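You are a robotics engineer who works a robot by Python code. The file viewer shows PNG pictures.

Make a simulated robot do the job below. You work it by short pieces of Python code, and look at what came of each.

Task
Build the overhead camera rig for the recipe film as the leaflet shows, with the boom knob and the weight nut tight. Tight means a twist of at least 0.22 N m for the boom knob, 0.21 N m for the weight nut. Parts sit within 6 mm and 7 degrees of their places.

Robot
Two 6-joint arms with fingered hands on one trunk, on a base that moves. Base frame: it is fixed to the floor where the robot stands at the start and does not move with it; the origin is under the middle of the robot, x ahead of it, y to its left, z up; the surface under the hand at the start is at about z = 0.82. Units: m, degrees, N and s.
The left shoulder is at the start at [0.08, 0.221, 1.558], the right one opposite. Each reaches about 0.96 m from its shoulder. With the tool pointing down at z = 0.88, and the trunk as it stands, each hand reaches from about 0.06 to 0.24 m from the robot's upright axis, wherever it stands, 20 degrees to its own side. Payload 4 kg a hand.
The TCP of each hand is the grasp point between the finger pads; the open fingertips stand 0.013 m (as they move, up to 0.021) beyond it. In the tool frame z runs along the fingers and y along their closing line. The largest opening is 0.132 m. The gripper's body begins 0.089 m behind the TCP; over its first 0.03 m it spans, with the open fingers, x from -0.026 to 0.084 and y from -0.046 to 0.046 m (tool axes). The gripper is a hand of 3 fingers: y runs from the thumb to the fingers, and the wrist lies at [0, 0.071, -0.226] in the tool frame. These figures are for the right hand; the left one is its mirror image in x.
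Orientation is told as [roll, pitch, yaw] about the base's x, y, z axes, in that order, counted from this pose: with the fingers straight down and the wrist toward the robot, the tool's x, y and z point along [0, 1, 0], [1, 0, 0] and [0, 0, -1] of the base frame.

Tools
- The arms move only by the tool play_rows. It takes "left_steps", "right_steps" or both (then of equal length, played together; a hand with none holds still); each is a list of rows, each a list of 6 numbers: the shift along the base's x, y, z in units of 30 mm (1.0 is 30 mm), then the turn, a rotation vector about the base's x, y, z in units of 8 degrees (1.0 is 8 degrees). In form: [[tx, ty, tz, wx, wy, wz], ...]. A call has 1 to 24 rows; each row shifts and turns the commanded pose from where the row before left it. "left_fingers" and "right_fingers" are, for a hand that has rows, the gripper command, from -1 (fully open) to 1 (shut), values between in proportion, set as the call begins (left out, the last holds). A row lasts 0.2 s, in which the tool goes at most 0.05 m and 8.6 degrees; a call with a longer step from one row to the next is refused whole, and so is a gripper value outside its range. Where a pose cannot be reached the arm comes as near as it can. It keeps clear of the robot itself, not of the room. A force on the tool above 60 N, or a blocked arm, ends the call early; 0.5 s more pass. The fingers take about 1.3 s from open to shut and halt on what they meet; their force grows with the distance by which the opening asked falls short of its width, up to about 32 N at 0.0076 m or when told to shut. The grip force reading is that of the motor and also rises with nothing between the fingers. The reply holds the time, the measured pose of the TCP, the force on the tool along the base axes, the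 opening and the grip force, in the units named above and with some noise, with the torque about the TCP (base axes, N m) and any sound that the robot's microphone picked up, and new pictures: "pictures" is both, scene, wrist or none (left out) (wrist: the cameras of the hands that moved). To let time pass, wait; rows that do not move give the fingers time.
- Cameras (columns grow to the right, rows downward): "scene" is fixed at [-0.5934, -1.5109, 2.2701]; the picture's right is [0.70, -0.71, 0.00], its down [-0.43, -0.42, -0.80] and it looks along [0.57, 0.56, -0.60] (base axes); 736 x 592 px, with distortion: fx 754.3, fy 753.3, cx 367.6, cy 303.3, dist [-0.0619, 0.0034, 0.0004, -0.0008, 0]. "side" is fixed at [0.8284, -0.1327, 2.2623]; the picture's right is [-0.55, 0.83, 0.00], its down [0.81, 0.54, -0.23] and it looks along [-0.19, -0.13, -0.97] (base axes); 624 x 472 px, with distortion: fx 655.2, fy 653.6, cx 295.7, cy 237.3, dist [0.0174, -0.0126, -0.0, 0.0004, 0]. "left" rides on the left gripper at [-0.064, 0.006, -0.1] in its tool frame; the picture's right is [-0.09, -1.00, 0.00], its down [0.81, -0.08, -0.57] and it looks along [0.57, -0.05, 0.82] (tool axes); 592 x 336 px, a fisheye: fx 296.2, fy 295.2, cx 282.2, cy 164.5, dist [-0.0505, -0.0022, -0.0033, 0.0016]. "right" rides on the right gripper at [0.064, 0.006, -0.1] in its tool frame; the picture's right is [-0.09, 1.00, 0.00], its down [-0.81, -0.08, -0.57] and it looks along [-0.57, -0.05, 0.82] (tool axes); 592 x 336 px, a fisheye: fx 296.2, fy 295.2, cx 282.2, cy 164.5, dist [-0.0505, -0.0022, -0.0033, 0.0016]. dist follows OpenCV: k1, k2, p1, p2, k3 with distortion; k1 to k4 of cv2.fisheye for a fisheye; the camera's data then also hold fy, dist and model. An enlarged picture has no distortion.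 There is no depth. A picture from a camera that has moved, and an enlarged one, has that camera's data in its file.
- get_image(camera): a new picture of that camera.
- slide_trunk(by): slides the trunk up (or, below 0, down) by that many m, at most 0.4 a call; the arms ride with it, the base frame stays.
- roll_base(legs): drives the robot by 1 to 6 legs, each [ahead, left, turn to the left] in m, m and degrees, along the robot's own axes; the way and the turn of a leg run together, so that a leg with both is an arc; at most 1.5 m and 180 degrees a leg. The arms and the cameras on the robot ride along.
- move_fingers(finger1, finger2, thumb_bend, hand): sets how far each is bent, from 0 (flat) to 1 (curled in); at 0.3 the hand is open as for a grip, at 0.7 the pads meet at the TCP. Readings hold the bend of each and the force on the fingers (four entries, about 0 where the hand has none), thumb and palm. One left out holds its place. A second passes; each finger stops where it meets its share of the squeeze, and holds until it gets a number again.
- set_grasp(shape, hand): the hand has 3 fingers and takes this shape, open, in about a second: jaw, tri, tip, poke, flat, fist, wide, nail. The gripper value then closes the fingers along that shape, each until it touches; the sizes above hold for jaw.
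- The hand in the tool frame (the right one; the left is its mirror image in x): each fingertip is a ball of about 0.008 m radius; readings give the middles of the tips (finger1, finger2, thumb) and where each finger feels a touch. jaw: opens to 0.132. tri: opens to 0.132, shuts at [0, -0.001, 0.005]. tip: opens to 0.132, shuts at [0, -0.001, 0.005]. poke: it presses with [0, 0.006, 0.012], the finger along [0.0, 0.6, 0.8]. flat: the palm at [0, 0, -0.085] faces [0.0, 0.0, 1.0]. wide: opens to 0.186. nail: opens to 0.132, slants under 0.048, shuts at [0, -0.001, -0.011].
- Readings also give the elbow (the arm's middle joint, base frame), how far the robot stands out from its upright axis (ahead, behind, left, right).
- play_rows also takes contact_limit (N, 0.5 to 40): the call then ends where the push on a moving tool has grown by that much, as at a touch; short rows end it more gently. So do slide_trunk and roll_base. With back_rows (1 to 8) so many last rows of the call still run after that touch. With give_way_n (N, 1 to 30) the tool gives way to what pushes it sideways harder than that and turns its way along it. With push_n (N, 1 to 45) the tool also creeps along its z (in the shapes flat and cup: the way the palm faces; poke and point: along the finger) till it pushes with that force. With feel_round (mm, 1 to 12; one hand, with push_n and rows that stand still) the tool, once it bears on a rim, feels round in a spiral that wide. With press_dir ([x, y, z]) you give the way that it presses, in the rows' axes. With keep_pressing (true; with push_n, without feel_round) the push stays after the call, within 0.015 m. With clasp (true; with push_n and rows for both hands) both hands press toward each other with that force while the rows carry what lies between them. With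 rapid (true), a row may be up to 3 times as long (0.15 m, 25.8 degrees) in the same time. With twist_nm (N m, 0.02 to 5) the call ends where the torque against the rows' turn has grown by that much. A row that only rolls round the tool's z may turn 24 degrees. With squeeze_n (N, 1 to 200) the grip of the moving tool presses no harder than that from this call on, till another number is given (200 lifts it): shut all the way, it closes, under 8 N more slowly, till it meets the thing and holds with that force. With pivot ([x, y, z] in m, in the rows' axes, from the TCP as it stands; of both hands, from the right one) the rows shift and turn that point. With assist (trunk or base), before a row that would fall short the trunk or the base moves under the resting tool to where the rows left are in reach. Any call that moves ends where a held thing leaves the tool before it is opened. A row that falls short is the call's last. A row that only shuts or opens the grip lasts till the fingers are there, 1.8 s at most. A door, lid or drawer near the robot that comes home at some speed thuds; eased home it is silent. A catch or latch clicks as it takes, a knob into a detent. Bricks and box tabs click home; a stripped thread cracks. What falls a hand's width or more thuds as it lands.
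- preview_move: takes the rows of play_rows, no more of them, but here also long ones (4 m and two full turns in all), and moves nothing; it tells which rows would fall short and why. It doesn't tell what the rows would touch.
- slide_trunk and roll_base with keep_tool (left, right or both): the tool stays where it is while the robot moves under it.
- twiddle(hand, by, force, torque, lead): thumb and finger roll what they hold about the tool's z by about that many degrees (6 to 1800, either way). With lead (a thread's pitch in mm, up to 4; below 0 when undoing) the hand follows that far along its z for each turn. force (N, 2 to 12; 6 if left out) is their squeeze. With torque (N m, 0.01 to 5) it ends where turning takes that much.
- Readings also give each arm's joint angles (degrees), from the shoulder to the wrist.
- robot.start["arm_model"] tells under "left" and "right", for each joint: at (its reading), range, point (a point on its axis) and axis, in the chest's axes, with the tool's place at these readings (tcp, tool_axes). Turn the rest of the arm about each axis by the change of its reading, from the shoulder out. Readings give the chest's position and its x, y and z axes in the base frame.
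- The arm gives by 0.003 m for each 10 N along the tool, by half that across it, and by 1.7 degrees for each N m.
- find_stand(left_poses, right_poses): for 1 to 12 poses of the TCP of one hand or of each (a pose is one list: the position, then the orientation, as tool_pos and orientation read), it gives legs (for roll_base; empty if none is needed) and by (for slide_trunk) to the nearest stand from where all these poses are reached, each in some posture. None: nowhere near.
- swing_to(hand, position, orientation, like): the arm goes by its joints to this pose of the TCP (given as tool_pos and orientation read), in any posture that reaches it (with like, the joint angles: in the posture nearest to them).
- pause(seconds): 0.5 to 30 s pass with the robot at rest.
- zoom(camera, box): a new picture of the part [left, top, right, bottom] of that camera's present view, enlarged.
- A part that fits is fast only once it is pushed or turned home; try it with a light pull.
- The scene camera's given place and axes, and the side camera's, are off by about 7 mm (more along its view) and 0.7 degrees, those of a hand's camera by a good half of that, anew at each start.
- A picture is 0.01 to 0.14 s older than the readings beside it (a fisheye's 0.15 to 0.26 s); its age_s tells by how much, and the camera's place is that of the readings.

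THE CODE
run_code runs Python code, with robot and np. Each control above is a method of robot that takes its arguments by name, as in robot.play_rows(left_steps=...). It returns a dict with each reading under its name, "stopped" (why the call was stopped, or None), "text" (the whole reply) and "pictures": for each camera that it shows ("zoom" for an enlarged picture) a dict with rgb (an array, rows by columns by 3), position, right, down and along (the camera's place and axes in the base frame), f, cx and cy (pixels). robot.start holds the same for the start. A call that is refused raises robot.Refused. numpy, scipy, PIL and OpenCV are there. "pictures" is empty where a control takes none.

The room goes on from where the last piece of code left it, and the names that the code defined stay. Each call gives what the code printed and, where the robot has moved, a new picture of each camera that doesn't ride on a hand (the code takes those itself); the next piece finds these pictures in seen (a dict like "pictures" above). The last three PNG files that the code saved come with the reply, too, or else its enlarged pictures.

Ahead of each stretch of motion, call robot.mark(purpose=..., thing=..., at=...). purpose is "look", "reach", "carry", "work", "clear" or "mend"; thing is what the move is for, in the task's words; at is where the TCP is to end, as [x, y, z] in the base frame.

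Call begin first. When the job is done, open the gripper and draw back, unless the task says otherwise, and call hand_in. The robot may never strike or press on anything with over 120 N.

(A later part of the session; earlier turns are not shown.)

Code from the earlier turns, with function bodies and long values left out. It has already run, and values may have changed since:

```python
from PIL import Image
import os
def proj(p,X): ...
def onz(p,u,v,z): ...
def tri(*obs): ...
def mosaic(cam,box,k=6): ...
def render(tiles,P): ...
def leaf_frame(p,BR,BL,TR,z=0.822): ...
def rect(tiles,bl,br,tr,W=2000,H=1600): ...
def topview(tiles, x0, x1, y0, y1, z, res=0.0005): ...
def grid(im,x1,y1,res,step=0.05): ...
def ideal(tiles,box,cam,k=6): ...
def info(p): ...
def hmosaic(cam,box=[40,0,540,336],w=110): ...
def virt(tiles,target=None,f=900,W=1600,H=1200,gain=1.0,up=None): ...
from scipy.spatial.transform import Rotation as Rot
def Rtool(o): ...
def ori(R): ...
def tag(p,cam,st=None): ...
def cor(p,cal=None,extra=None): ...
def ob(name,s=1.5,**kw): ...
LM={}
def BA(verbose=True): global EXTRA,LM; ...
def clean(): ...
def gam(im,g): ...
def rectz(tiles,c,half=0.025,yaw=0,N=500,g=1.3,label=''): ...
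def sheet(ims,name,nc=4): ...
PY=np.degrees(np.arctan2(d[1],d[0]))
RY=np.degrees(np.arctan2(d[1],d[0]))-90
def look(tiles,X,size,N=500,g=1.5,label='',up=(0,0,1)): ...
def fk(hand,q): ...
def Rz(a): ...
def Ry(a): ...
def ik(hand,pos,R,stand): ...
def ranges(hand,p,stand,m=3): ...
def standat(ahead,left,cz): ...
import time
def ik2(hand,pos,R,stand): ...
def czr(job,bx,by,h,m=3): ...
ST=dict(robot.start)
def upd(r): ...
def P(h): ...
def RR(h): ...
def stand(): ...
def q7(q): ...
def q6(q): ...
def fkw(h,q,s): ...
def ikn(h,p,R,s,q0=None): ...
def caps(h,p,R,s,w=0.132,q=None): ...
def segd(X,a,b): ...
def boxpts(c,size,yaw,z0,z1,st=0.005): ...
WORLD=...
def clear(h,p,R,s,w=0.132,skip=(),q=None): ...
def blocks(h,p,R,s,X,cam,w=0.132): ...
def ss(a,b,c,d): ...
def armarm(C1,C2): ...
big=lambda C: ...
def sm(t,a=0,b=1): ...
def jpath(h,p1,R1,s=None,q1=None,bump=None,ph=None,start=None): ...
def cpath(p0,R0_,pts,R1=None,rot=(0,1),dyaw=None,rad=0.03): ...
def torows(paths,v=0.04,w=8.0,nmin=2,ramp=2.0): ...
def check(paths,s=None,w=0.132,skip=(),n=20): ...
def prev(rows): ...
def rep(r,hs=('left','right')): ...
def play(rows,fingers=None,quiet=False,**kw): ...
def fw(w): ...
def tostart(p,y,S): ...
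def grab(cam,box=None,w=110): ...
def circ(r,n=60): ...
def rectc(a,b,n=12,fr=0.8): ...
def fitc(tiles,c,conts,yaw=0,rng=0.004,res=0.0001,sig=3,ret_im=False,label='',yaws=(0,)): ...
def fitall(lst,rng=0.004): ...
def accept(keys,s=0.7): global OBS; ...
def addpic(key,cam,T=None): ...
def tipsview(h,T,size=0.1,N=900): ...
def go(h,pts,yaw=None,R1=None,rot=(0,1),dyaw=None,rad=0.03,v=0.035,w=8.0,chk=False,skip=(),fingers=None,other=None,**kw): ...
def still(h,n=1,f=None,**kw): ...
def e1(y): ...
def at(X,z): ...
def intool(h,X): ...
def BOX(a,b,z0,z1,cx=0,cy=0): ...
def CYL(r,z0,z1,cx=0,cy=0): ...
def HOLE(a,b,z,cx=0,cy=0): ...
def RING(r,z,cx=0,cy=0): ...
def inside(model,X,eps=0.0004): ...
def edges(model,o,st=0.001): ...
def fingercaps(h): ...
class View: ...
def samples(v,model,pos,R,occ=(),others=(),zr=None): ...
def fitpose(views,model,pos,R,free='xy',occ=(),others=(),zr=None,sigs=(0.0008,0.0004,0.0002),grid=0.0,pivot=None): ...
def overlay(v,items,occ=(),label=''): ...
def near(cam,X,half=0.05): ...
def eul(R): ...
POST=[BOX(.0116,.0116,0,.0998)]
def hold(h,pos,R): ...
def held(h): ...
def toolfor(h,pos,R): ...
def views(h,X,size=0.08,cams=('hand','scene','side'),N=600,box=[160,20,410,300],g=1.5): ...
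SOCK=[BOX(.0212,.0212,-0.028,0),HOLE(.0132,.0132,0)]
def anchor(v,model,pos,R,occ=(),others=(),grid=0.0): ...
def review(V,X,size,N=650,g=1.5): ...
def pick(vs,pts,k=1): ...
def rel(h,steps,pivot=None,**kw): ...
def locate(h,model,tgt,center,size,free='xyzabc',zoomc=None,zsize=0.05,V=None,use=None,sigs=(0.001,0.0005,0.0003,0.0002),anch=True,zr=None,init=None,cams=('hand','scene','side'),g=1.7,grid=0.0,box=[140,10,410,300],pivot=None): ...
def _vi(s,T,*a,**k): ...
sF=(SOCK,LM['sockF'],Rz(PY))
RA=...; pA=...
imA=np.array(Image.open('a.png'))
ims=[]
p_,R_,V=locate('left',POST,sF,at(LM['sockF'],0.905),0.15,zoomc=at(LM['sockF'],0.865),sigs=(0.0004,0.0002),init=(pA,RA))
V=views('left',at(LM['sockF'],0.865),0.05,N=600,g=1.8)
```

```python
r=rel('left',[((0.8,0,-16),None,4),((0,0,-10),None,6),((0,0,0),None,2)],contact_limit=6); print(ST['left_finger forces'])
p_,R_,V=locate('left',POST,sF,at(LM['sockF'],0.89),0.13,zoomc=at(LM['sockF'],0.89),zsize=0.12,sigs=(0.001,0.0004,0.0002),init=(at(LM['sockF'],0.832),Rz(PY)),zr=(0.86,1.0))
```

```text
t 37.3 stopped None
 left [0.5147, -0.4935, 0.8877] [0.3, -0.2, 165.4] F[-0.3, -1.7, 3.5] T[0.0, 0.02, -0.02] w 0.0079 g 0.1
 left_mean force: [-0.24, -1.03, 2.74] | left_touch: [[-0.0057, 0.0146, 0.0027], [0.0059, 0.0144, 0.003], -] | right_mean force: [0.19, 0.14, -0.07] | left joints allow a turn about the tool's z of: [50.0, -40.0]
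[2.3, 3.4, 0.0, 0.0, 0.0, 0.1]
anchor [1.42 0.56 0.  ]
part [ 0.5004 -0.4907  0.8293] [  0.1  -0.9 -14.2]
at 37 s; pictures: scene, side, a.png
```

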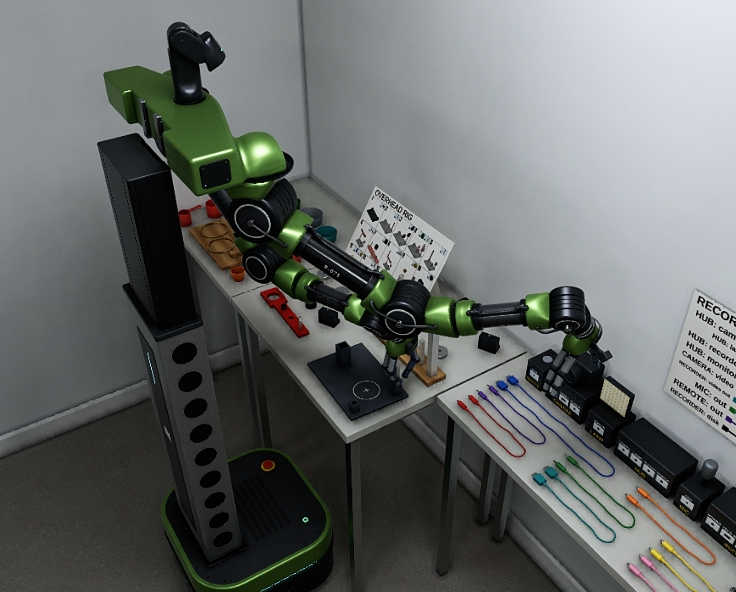

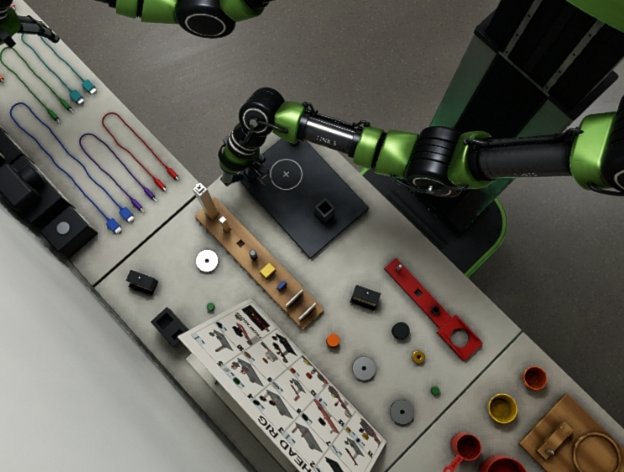

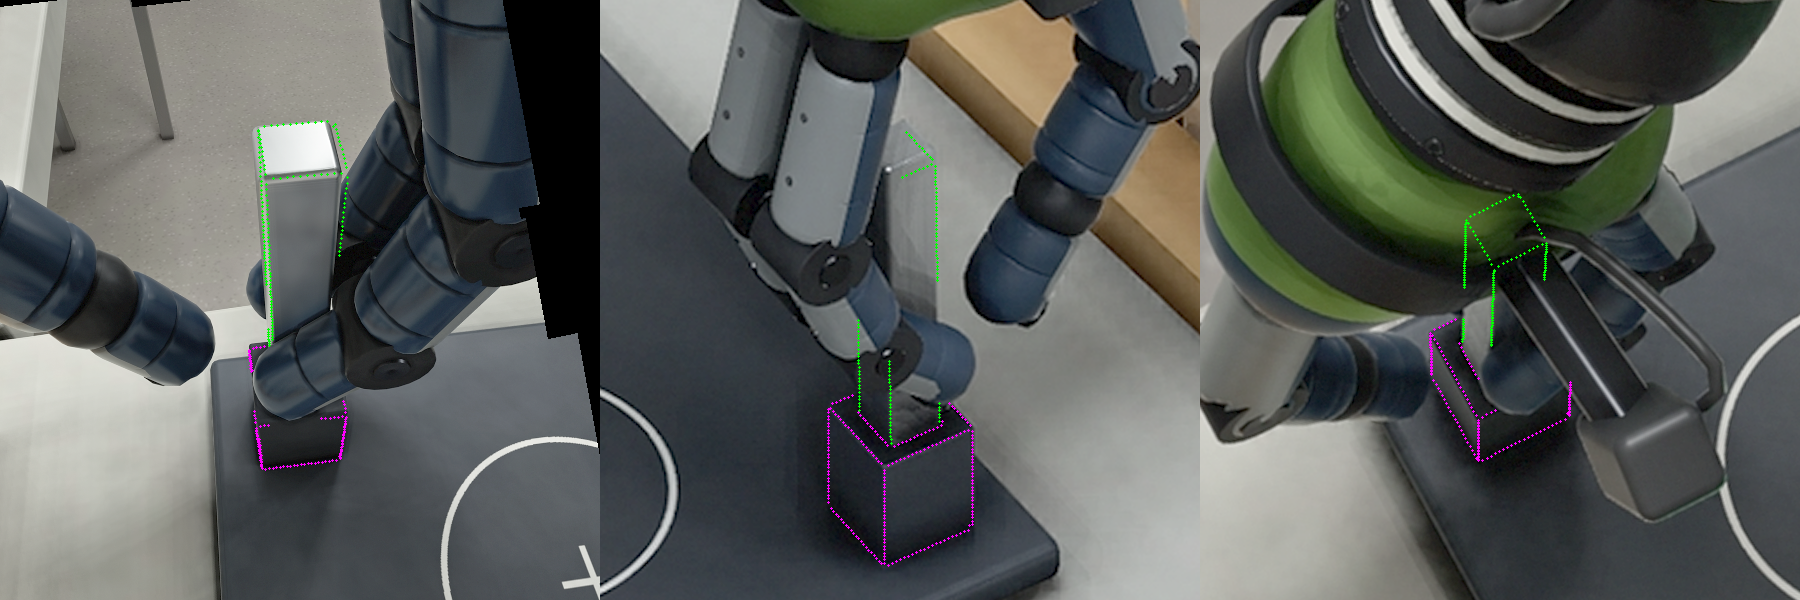

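```python
Rg=Rtool([0,0,165.1-25]); tg=at(LM['sockF'],0.905)-Rg@np.array([0.006,-0.0005,0])
robot.mark(purpose='mend',thing='first lamp post',at=tg.tolist())
pa=cpath(P('left'),RR('left'),[P('left')+RR('left')@np.array([0,0.012,0]),tg],Rg,rot=(0.3,1),rad=0.008)
rows=torows(dict(left=pa),v=0.012); rows['left']=np.vstack([np.zeros((1,6)),rows['left']])
r=play(rows,fingers=dict(left=fw(0.05)),squeeze_n=20); print(ST['left_fingertips'],ST['left_finger forces'])
p_,R_,V=locate('left',POST,sF,at(LM['sockF'],0.89),0.13,zoomc=at(LM['sockF'],0.9),zsize=0.1,sigs=(0.001,0.0004,0.0002),init=(at(LM['sockF'],0.832),Rz(PY)),zr=(0.86,1.0)); print(intool('left',at(p_,0.9)))
```

```text
t 39.7 stopped None
 left [0.5029, -0.4863, 0.9038] [-0.6, 0.0, 140.1] F[0.5, 0.3, -0.2] T[0.04, 0.02, -0.01] w 0.0509 g 0.2
 left joints allow a turn about the tool's z of: [20.0, -90.0]
[[-0.0125, 0.034, 0.0044], [0.0123, 0.0327, 0.0045], [-0.0002, -0.0335, 0.0038]] [0.0, 0.1, 0.1, 0.1, 0.0, 0.0]
anchor [0.21 0.83 0.  ]
part [ 0.4999 -0.4909  0.83  ] [  0.    0.3 -14.4]
[ 5.45 -0.66  3.74]
at 40 s; pictures: scene, side, a.png
```

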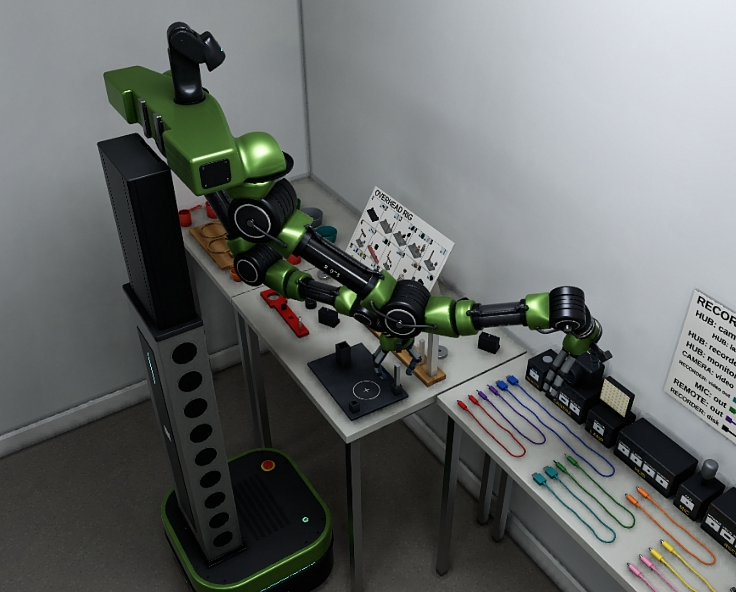

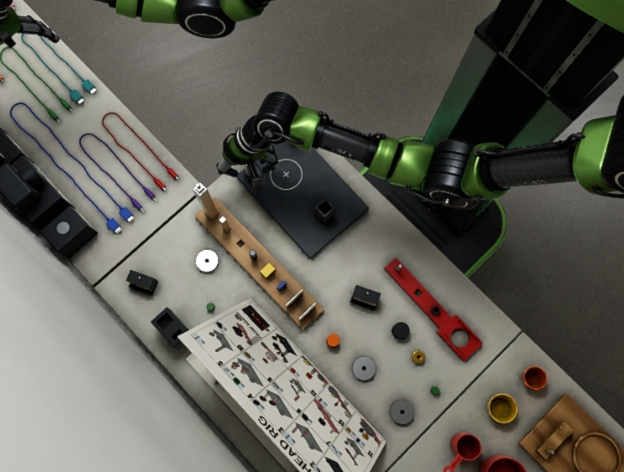

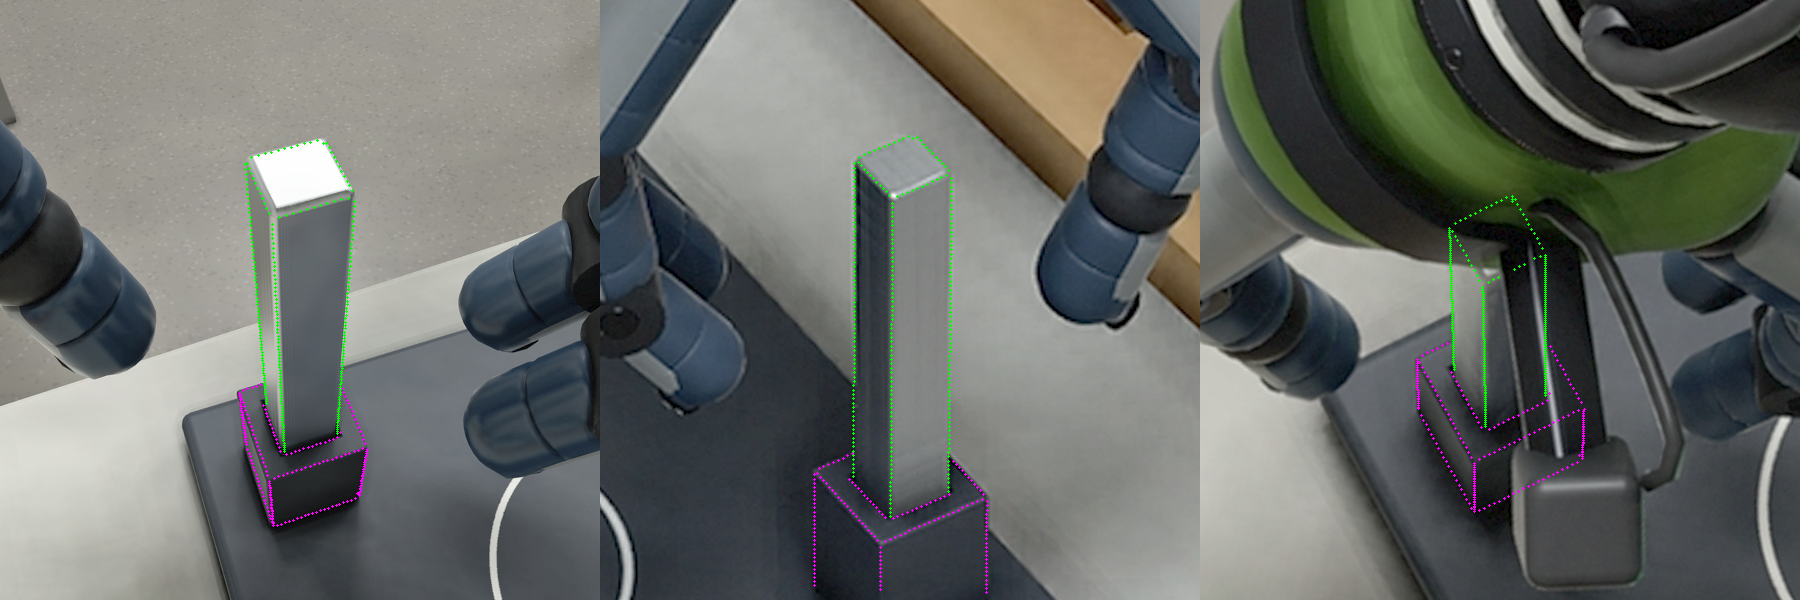

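```python
def fing(h): print('  tips',ST[h+'_fingertips'],'forces',ST[h+'_finger forces'],'bend',ST[h+'_bend'])
robot.mark(purpose='work',thing='first lamp post',at=(P('left')-[0,0,0.004]).tolist())
r=upd(robot.move_fingers(finger2=0.8,thumb_bend=0.8,hand='left')); rep(r,['left']); fing('left')
T=grab('left',[170,40,400,300]); sheet([tipsview('left',T,0.1,600)],'a.png')
```

```text
t 40.7 stopped None
 left [0.5063, -0.4862, 0.9038] [-0.6, 0.1, 140.1] F[3.8, -1.6, 0.8] T[0.02, -0.02, -0.02] w 0.0293 g 10.9
 left_mean force: [1.02, -0.15, -0.33] | left_touch: [-, [0.0092, 0.0075, 0.0007], [0.0033, -0.003, 0.0016]] | right_mean force: [0.18, 0.06, 0.04]
  tips [[-0.0125, 0.034, 0.0044], [0.0122, 0.0118, 0.0017], [-0.0004, -0.0094, 0.0027]] forces [0.0, 8.7, 0.0, 0.0, 12.8, 0.0] bend [0.55, 0.7, 0.68]
at 41 s; pictures: scene, side, a.png
```

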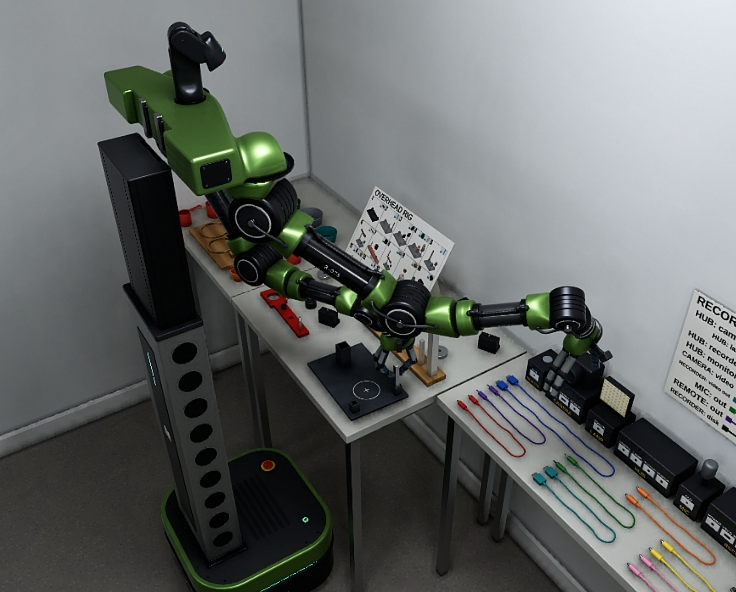

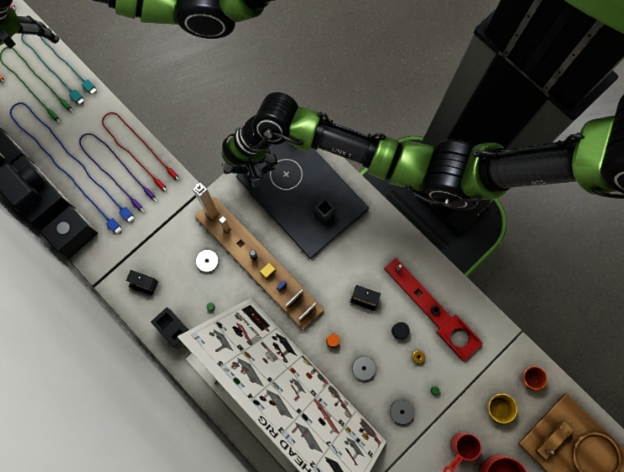

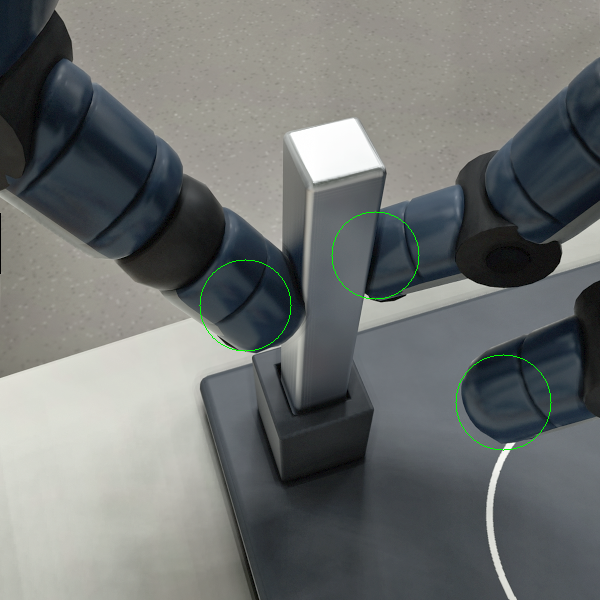

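```python
r=rel('left',[((0.8,-0.3,0),None,1),((0,0,-6),None,6)],contact_limit=10); fing('left')
r=still('left',2); fing('left')
def topz(X,model=POST,h0=0.0998):
    v=View(near('scene',X,0.03),X,0.04); p,R=fitpose([v],model,np.array(X)-[0,0,h0],Rz(PY),'z',zr=(X[2]-0.003,X[2]+0.003),sigs=(0.001,0.0004,0.0002)); return p[2]+h0
print('top',topz(at(LM['sockF'],0.93)))
```

```text
t 42.4 stopped None
 left [0.5051, -0.4878, 0.9034] [-0.2, 0.2, 140.1] F[3.6, 0.9, 6.9] T[-0.02, 0.03, -0.06] w 0.0280 g 13.3
 left_touch: [-, [0.0093, 0.0075, 0.0018], [0.0023, -0.0015, 0.0023]] | left joints allow a turn about the tool's z of: [20.0, -80.0]
  tips [[-0.0125, 0.034, 0.0044], [0.0117, 0.013, 0.0014], [-0.0001, -0.0081, 0.0019]] forces [0.0, 11.3, 0.0, 0.0, 14.6, 0.0] bend [0.55, 0.69, 0.68]
t 42.9 stopped None
 left [0.5051, -0.4879, 0.9033] [-0.2, 0.2, 140.1] F[3.0, 0.5, 8.6] T[-0.03, 0.01, -0.07] w 0.0280 g 13.0
 left_mean force: [3.04, 0.51, 7.68] | left_touch: [-, [0.0089, 0.0081, 0.0006], [0.0037, -0.0022, 0.002]] | right_mean force: [-0.26, 0.08, -0.04] | left joints allow a turn about the tool's z of: [20.0, -80.0]
  tips [[-0.0125, 0.034, 0.0044], [0.0117, 0.013, 0.0014], [-0.0001, -0.0081, 0.0019]] forces [0.1, 11.5, 0.1, 0.0, 14.6, 0.0] bend [0.55, 0.69, 0.68]
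top 0.9264187500000001
at 43 s; pictures: scene, side, 613_zoom.png
```

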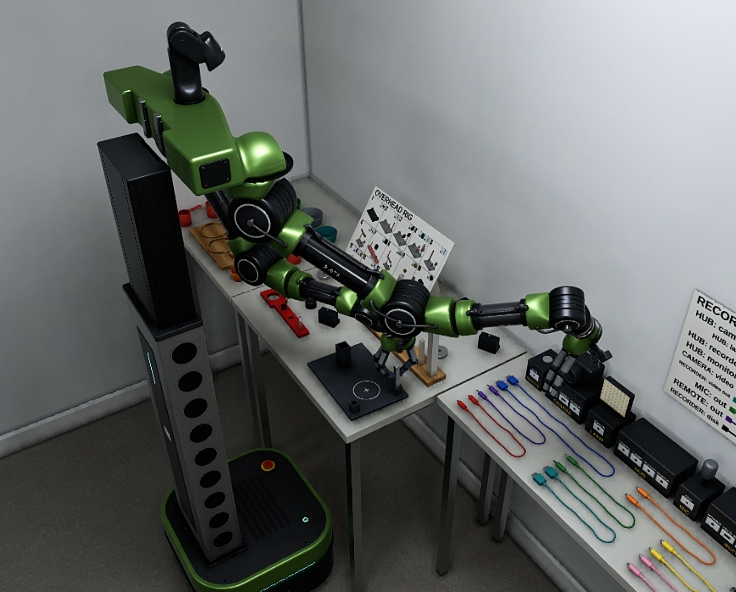

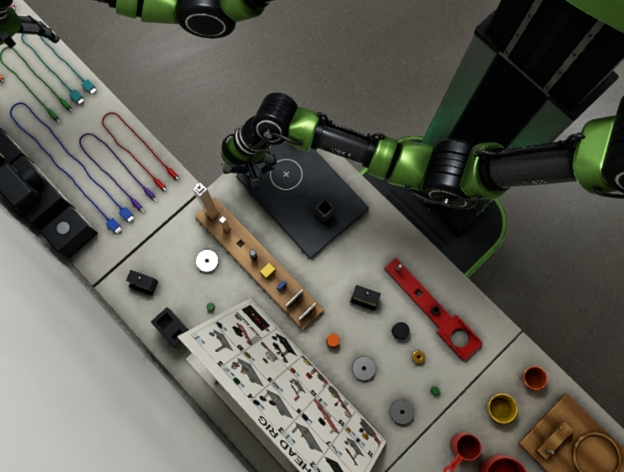

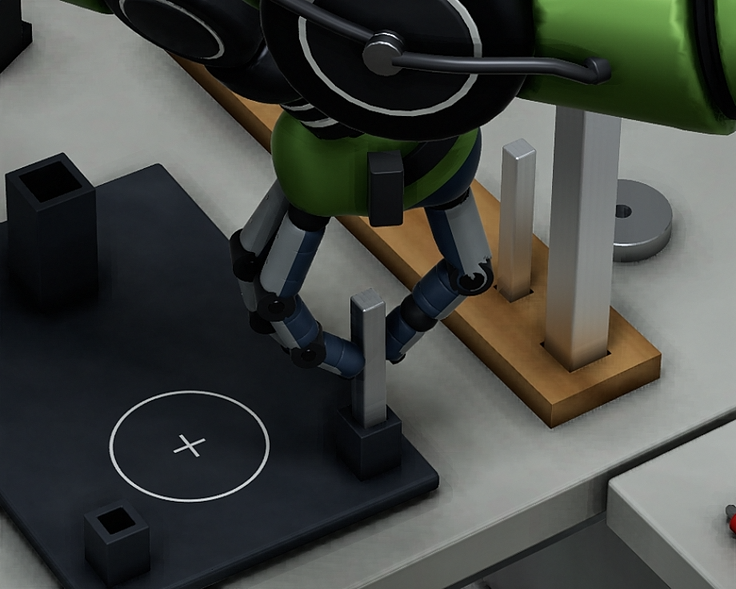

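```python
r=rel('left',[((0,0,-3),None,2),((0,0,0),None,2)],contact_limit=7); fing('left')
r=rel('left',[((0,0,9),None,3),((0,0,4),None,3),((0,0,0),None,2)]); fing('left')
p_,R_,V=locate('left',POST,sF,at(LM['sockF'],0.89),0.13,zoomc=at(LM['sockF'],0.92),zsize=0.05,sigs=(0.001,0.0004,0.0002),init=(at(LM['sockF'],0.831),Rz(PY)),zr=(0.86,1.0),cams=('hand','scene'))
```

```text
t 44.1 stopped None
 left [0.5051, -0.4889, 0.9013] [-0.2, 0.4, 140.1] F[2.6, 0.6, 11.0] T[-0.04, 0.02, -0.07] w 0.0281 g 14.6
 left_mean force: [4.56, 0.39, 12.44] | left_touch: [-, [0.0089, 0.008, 0.0008], [0.0028, -0.0022, 0.0002]] | right_mean force: [0.06, 0.05, 0.04] | left joints allow a turn about the tool's z of: [20.0, -80.0]
  tips [[-0.0125, 0.034, 0.0044], [0.0113, 0.0125, -0.0001], [0.0001, -0.0067, 0.0008]] forces [0.1, 12.6, 0.0, 0.1, 16.2, 0.0] bend [0.55, 0.69, 0.68]
t 45.7 stopped None
 left [0.5055, -0.4873, 0.9057] [-0.6, -0.1, 140.1] F[3.1, -1.6, -5.2] T[0.01, -0.04, 0.02] w 0.0287 g 10.6
 left_mean force: [4.01, -1.27, -5.82] | left_touch: [-, [0.0087, 0.0078, 0.001], [0.0017, -0.0028, 0.0024]] | right_mean force: [0.62, -0.13, 0.15] | left joints allow a turn about the tool's z of: [20.0, -90.0]
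  tips [[-0.0125, 0.034, 0.0044], [0.012, 0.012, 0.0008], [0.0001, -0.0077, 0.0024]] forces [0.1, 8.4, 0.0, 0.0, 12.3, 0.0] bend [0.55, 0.69, 0.68]
anchor [ 0.17 -0.06  0.  ]
part [ 0.4958 -0.4957  0.8308] [ -4.4   0.2 -16.2]
at 46 s; pictures: scene, side, a.png
```

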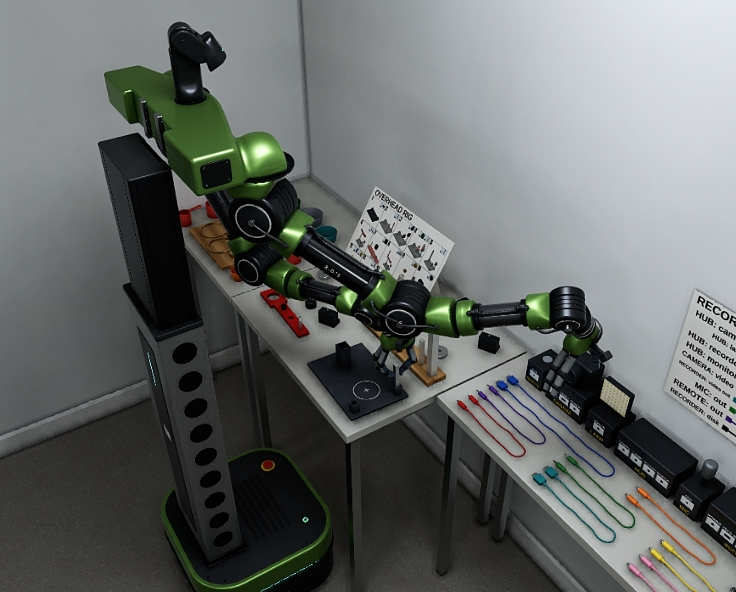

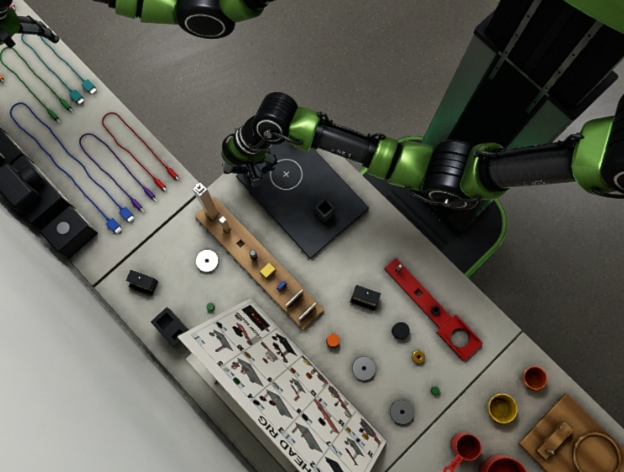

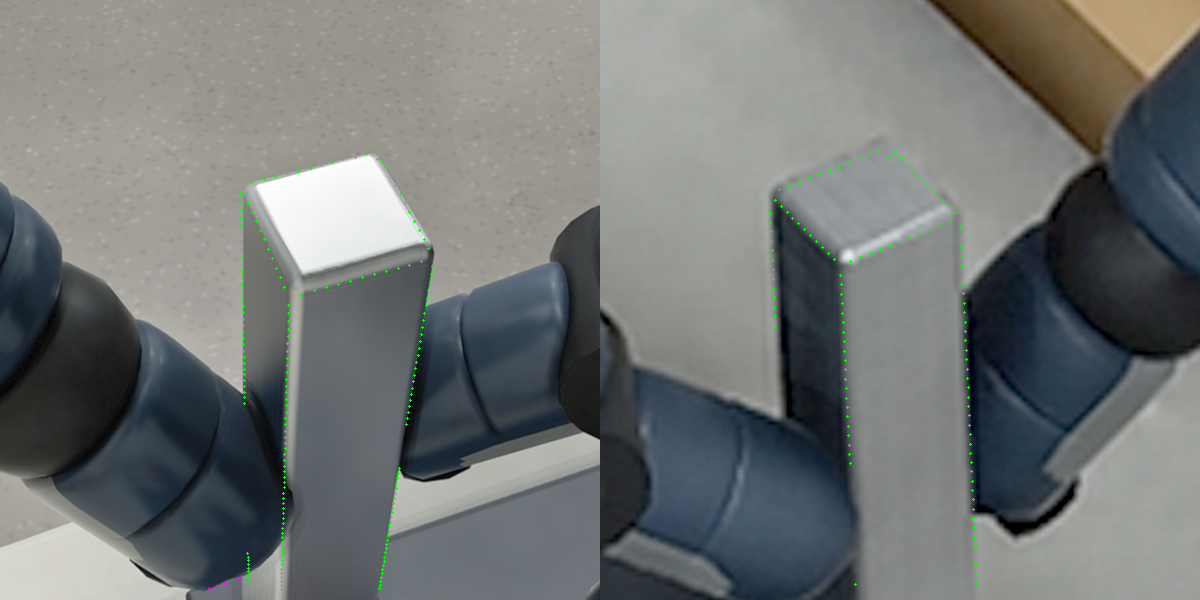

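```python
def rotax(ax,deg): return Rot.from_rotvec(np.asarray(ax,float)*np.radians(deg)).as_matrix()
WORLD['postF']=boxpts(LM['sockF'],(.012,.012),PY,0.83,0.93)
Rg=rotax(e1(RY),-7)@Rtool([0,0,167.8-29]); tg=at(LM['post2'],0.900)-Rg@np.array([0.006,0.001,0.002])
robot.mark(purpose='clear',thing='first lamp post',at=(P('left')+[0,0,0.04]).tolist())
r=rel('left',[((0,0,-3),None,1),((0,0,0),None,1)],fingers=dict(left=fw(0.045)))
pts=[at(P('left'),0.965),at(tg,0.965)+e1(RY+90)*0.012,tg]
pa=go('left',pts,R1=Rg,rot=(0.15,0.7),rad=0.025,chk=True,skip=('post2','postF'))
print(clear('left',tg,Rg,stand(),0.045,skip=('post2',)))
```

```text
t 46.8 stopped None
 left [0.5028, -0.4861, 0.905] [-0.3, 0.0, 140.0] F[0.0, -0.7, -0.6] T[-0.02, -0.02, 0.0] w 0.0509 g 0.1
 left joints allow a turn about the tool's z of: [20.0, -90.0]
left clear (-0.009, 'finger', 'mast', 100) margin 13.5 Dmax 0.643 zmin 0.901 maxjump 3.0 end [ -47.   26.   66.  -10.  -49. -156.]
arm-arm 0.091
(0.02, 'palm', 'mast')
at 47 s; pictures: scene, side
```

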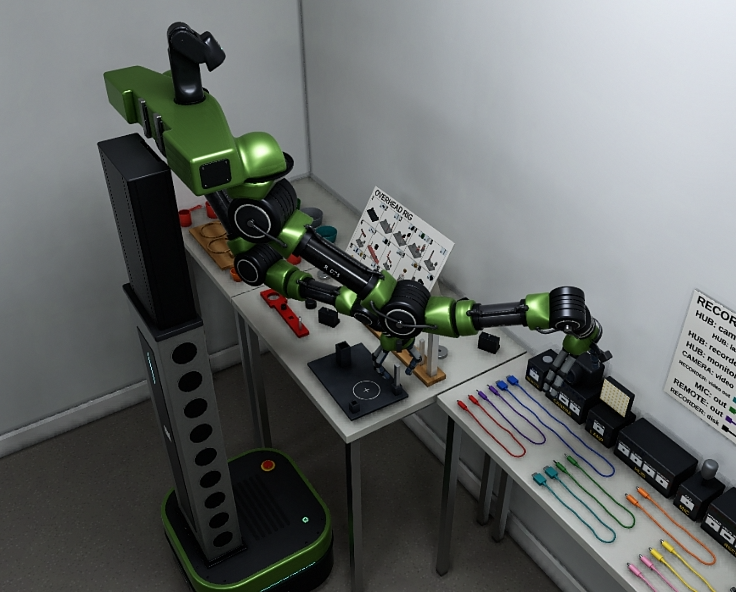

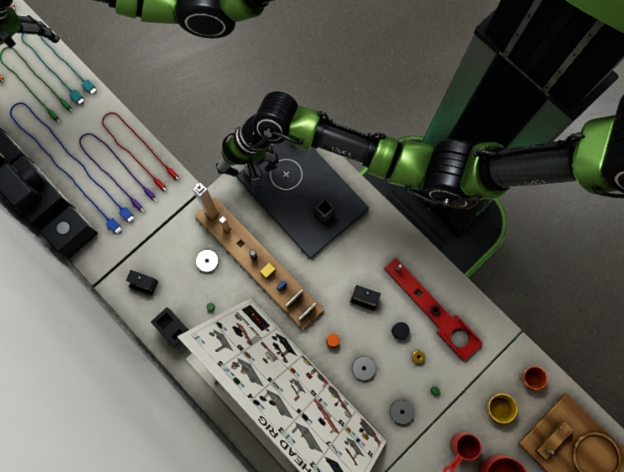

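```python
fing('left')
pts=[at(P('left'),0.962),np.array([0.575,-0.425,0.965]),at(tg,0.958)+e1(RY+90)*0.014,tg]
pa=go('left',pts,R1=Rg,rot=(0.15,0.7),rad=0.022,chk=True,skip=('post2','postF'))
ok=min(clear('left',*pa['left'][i],stand(),0.051,skip=('post2','postF'))[0] for i in range(0,201,4)); print(ok, min(clear('left',*pa['left'][i],stand(),0.051)[0] for i in range(0,201,4)))
if ok>0.012:
    robot.mark(purpose='reach',thing='second lamp post',at=tg.tolist())
    r=play(torows(pa,0.03)); r=still('left',2,quiet=True); print(tg,ST['left_tool_pos'])
    T=grab('left',[170,40,400,300]); X,d,sv,im,yw=fitc(T,LM['post2'],[(rectc(.0115,.0115),0)],RY,yaws=(-2,0,2)); print(X,yw,intool('left',at(X,0.898)))
    sheet([tipsview('left',T,0.1,500),im],'a.png')
```

```text
tips [[-0.0119, 0.0414, 0.0055], [0.0116, 0.027, 0.0038], [-0.0004, -0.031, 0.0034]] forces [0.1, 0.0, 0.0, 0.0, 0.0, 0.0] bend [0.5, 0.59, 0.56]
left clear (0.02, 'finger', 'mast', 90) margin 13.3 Dmax 0.643 zmin 0.901 maxjump 3.0 end [ -47.   26.   66.  -10.  -49. -156.]
arm-arm 0.096
0.02 0.017
t 49.8 stopped None
 left [0.6357, -0.4578, 0.9013] [6.0, 3.4, 138.7] F[-0.2, 0.3, -0.1] T[0.0, -0.01, 0.02] w 0.0456 g 0.0
 left joints allow a turn about the tool's z of: [10.0, -100.0]
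[ 0.63631948 -0.45738716  0.90140463] [0.6352, -0.4578, 0.9013]
[ 0.63198828 -0.46235523  0.92097641] -12.201379344236415 [ 5.16 -0.4   3.89]
at 50 s; pictures: scene, side, a.png
```

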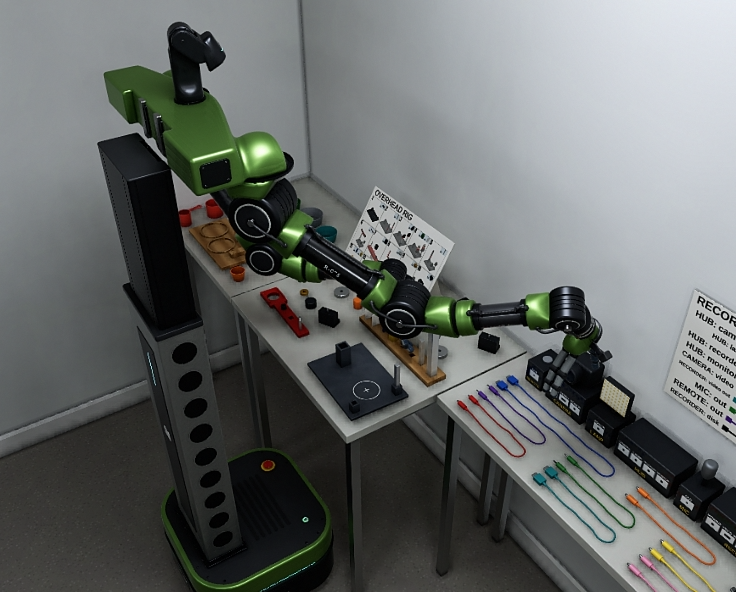

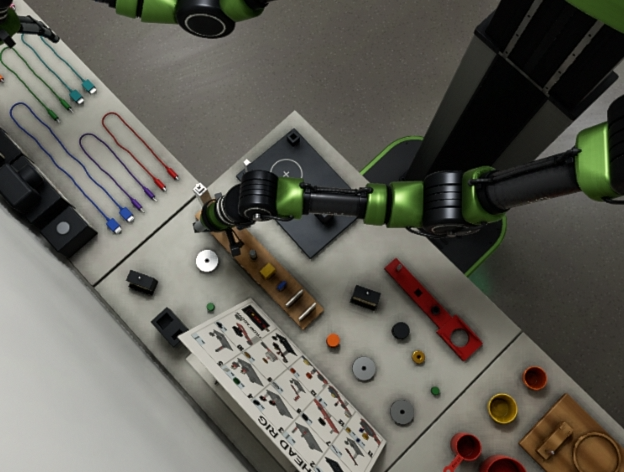

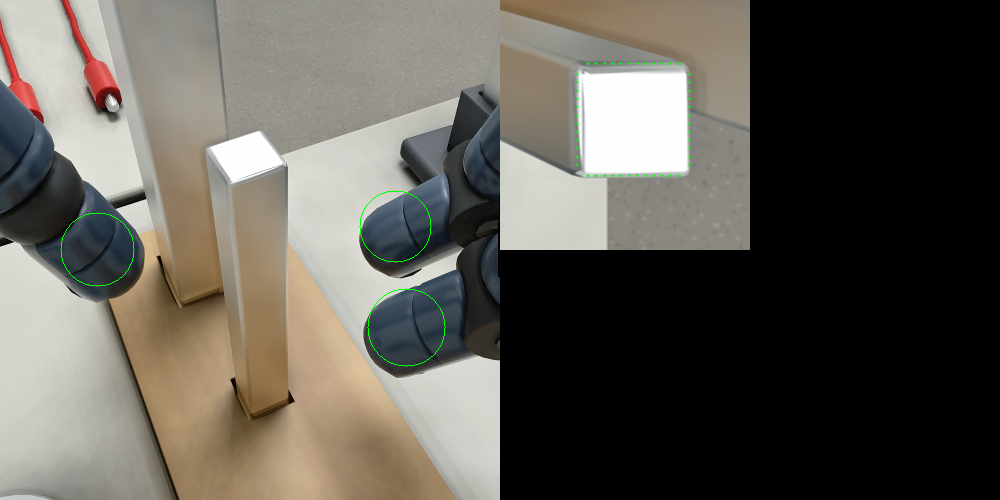

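```python
r=upd(robot.move_fingers(finger2=0.73,thumb_bend=0.71,hand='left')); rep(r,['left']); fing('left')
r=still('left',2); fing('left')
T=grab('left',[170,40,400,300]); X,d,sv,im,yw=fitc(T,LM['post2'],[(rectc(.0115,.0115),0)],RY,yaws=(-6,-4,-2,0,2,4,6),rng=0.006); print(X,yw,d)
sheet([tipsview('left',T,0.1,500),im],'a.png')
```

```text
t 51.7 stopped None
 left [0.6338, -0.457, 0.9011] [6.0, 3.4, 138.7] F[0.0, -0.5, 0.4] T[0.01, 0.07, 0.02] w 0.0251 g 10.2
 left_mean force: [0.0, 0.21, 0.47] | left_touch: [-, [0.0095, 0.0086, 0.006], [0.0028, -0.0025, 0.0048]] | right_mean force: [-0.34, -0.01, -0.04]
  tips [[-0.0117, 0.0313, 0.0047], [0.0122, 0.0129, 0.0054], [0.0001, -0.008, 0.0047]] forces [0.1, 10.0, 0.1, 0.0, 9.7, 0.0] bend [0.56, 0.67, 0.7]
t 52.9 stopped None
 left [0.6358, -0.4581, 0.9025] [6.1, 3.4, 138.7] F[-0.1, -0.3, 0.7] T[0.01, 0.09, -0.04] w 0.0227 g 11.3
 left_mean force: [-0.71, 0.13, 0.5] | left_touch: [-, [0.0085, 0.0112, 0.006], [0.0026, -0.0005, 0.003]] | right_mean force: [0.07, -0.16, -0.15] | left joints allow a turn about the tool's z of: [10.0, -100.0]
  tips [[-0.0117, 0.0313, 0.0047], [0.0115, 0.0149, 0.0069], [-0.0003, -0.0053, 0.0036]] forces [0.0, 11.5, 0.1, 0.0, 10.4, 0.0] bend [0.56, 0.65, 0.72]
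[ 0.62675786 -0.45815491  0.92097641] -12.201379344236415 [-0.0054  0.0022]
at 53 s; pictures: scene, side, a.png
```

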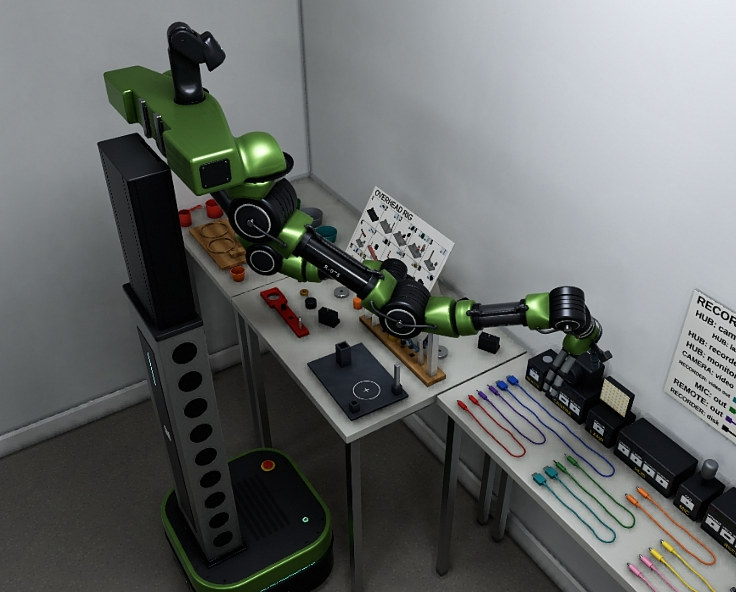

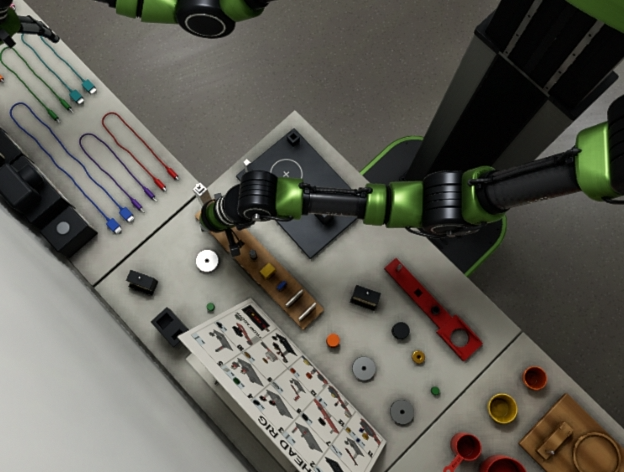

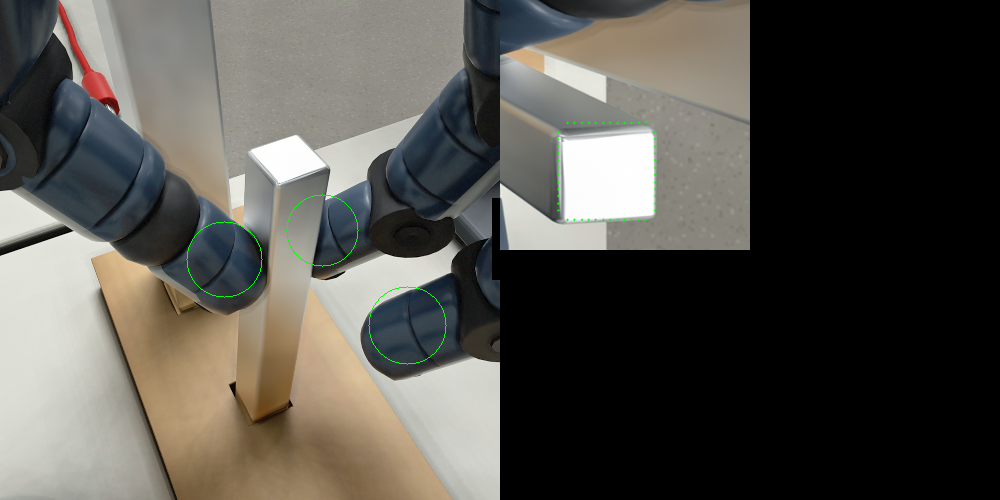

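```python
WORLD.pop('post2')
b=at(LM['post2'],0.822); ax=(X-b)/np.linalg.norm(X-b); w=np.cross([0,0,1],ax); R_=Rot.from_rotvec(w).as_matrix()@Rz(RY); hold('left',b,R_); print(eul(R_))
tp,tR=toolfor('left',at(LM['sockN'],0.868),Rz(PY)); print(tp,ori(tR))
p0=P('left'); pts=[p0+ax*0.03,p0+[-0.02,0.03,0.06],np.array([0.47,-0.42,0.965]),tp+[0,0,0.012],tp]
pa=go('left',pts,R1=tR,rot=(0.2,0.9),rad=[0.015,0.03,0.04,0.01],chk=True)
robot.mark(purpose='carry',thing='second lamp post',at=tp.tolist())
r=play(torows(pa,0.028)); r=still('left',2); fing('left')
sN=(SOCK,LM['sockN'],Rz(PY))
p_,R_,V=locate('left',POST,sN,at(LM['sockN'],0.91),0.16,zoomc=at(LM['sockN'],0.91),zsize=0.14,sigs=(0.002,0.001,0.0005,0.0003,0.0002)); print((LM['sockN']-p_)*1000)
```

```text
[ -1.3  -3.1 -12.2]
[ 0.3806154  -0.45708288  0.94826668] [6.50646630e+00 5.49782484e-02 1.35994845e+02]
left clear (0.019, 'palm', 'mast', 0) margin 13.8 Dmax 0.643 zmin 0.902 maxjump 5.0 end [ -73.   14.   91.  -22.  -72. -135.]
arm-arm 0.096
t 56.1 stopped None
 left [0.3825, -0.4558, 0.9484] [6.9, 0.1, 136.0] F[0.7, -0.1, -0.2] T[-0.04, 0.01, -0.03] w 0.0210 g 9.0
 left_touch: [-, [0.0085, 0.0108, 0.006], [0.0031, -0.0006, 0.0049]] | left joints allow a turn about the tool's z of: [30.0, -80.0]
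t 56.5 stopped None
 left [0.3822, -0.4559, 0.9483] [6.9, 0.1, 136.0] F[-0.3, 0.0, -0.4] T[-0.02, 0.04, 0.01] w 0.0210 g 8.9
 left_mean force: [0.02, -0.11, -0.25] | left_touch: [-, [0.0094, 0.011, 0.0058], [0.0022, -0.0003, 0.0053]] | right_mean force: [0.11, -0.04, 0.12] | left joints allow a turn about the tool's z of: [30.0, -80.0]
  tips [[-0.0117, 0.0313, 0.0047], [0.0114, 0.0152, 0.007], [0.0004, -0.0025, 0.0016]] forces [0.0, 9.1, 0.0, 0.1, 9.1, 0.1] bend [0.56, 0.65, 0.74]
anchor [ 0.61 -0.27  0.  ]
part [ 0.3812 -0.4586  0.8678] [  0.   -6.4 -12.9]
[-8.73852104  1.25351585 -9.90965791]
at 57 s; pictures: scene, side, a.png
```

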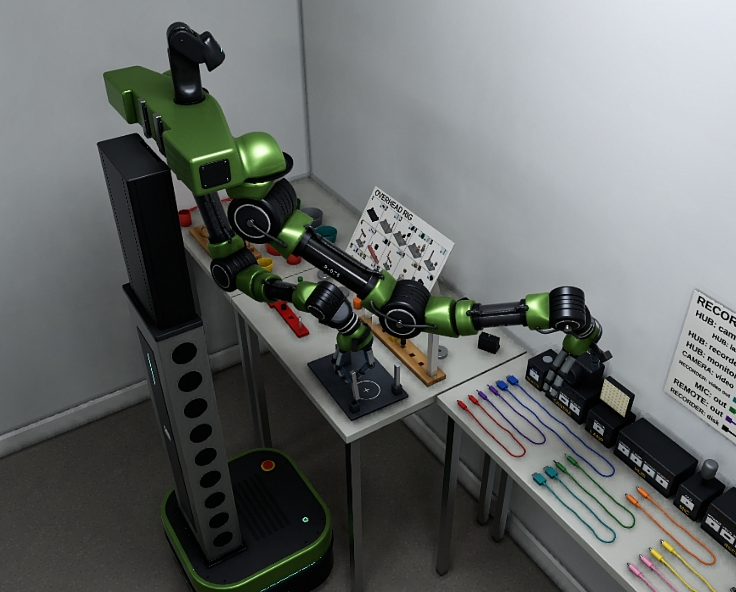

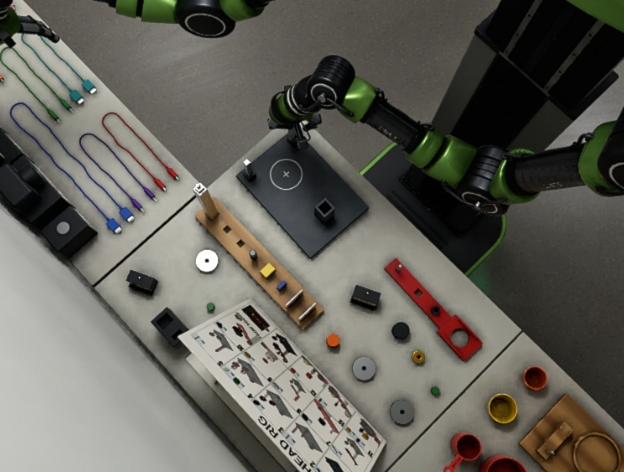

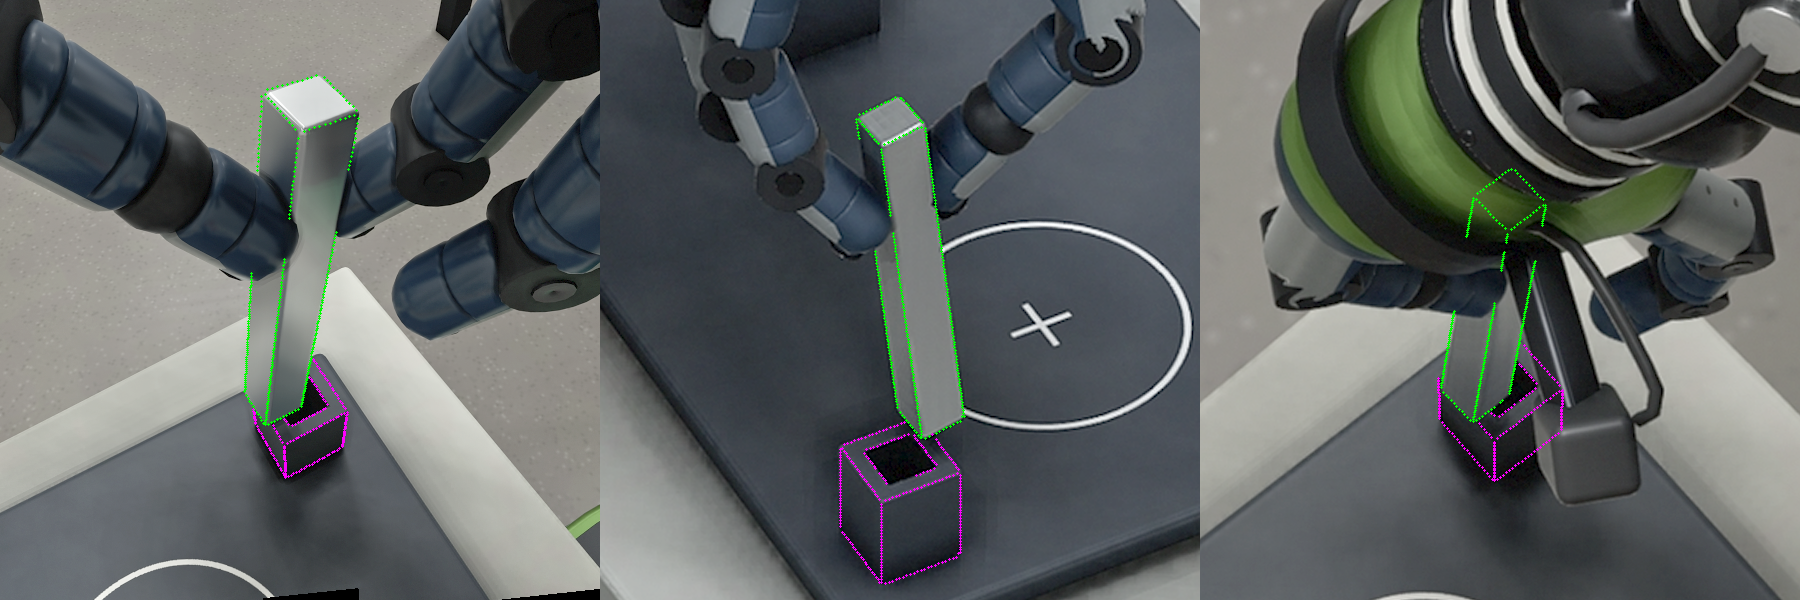

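```python
def align(h,p_,R_,pt,Rt,n=3,rest=2,extra=(),**kw):
    d=(np.asarray(pt)-p_)*1000; w=np.degrees(Rot.from_matrix(Rt@R_.T).as_rotvec())
    return rel(h,[(d,w,n)]+list(extra)+([((0,0,0),None,rest)] if rest else []),pivot=p_,**kw)
r=align('left',p_,R_,at(LM['sockN'],0.862),Rz(PY)); fing('left')
p_,R_,V=locate('left',POST,sN,at(LM['sockN'],0.91),0.16,zoomc=at(LM['sockN'],0.866),zsize=0.05); print((LM['sockN']-p_)*1000)
```

```text
t 57.7 stopped None
 left [0.3823, -0.4581, 0.9422] [9.9, -5.1, 134.0] F[1.0, -0.8, 0.3] T[0.03, -0.01, -0.02] w 0.0210 g 9.2
 left_mean force: [-0.2, -0.43, -0.69] | left_touch: [-, [0.0093, 0.01, 0.0069], [0.0031, -0.0005, 0.0047]] | right_mean force: [0.08, 0.01, -0.26] | left joints allow a turn about the tool's z of: [20.0, -80.0]
  tips [[-0.0117, 0.0313, 0.0047], [0.0114, 0.0152, 0.007], [0.0004, -0.0025, 0.0016]] forces [0.0, 9.1, 0.0, 0.0, 9.1, 0.1] bend [0.56, 0.65, 0.74]
anchor [-0.28 -0.35  0.  ]
part [ 0.3737 -0.4582  0.8616] [  0.   -0.2 -15.8]
[-1.25151064  0.82104406 -3.63395911]
at 58 s; pictures: scene, side, a.png
```

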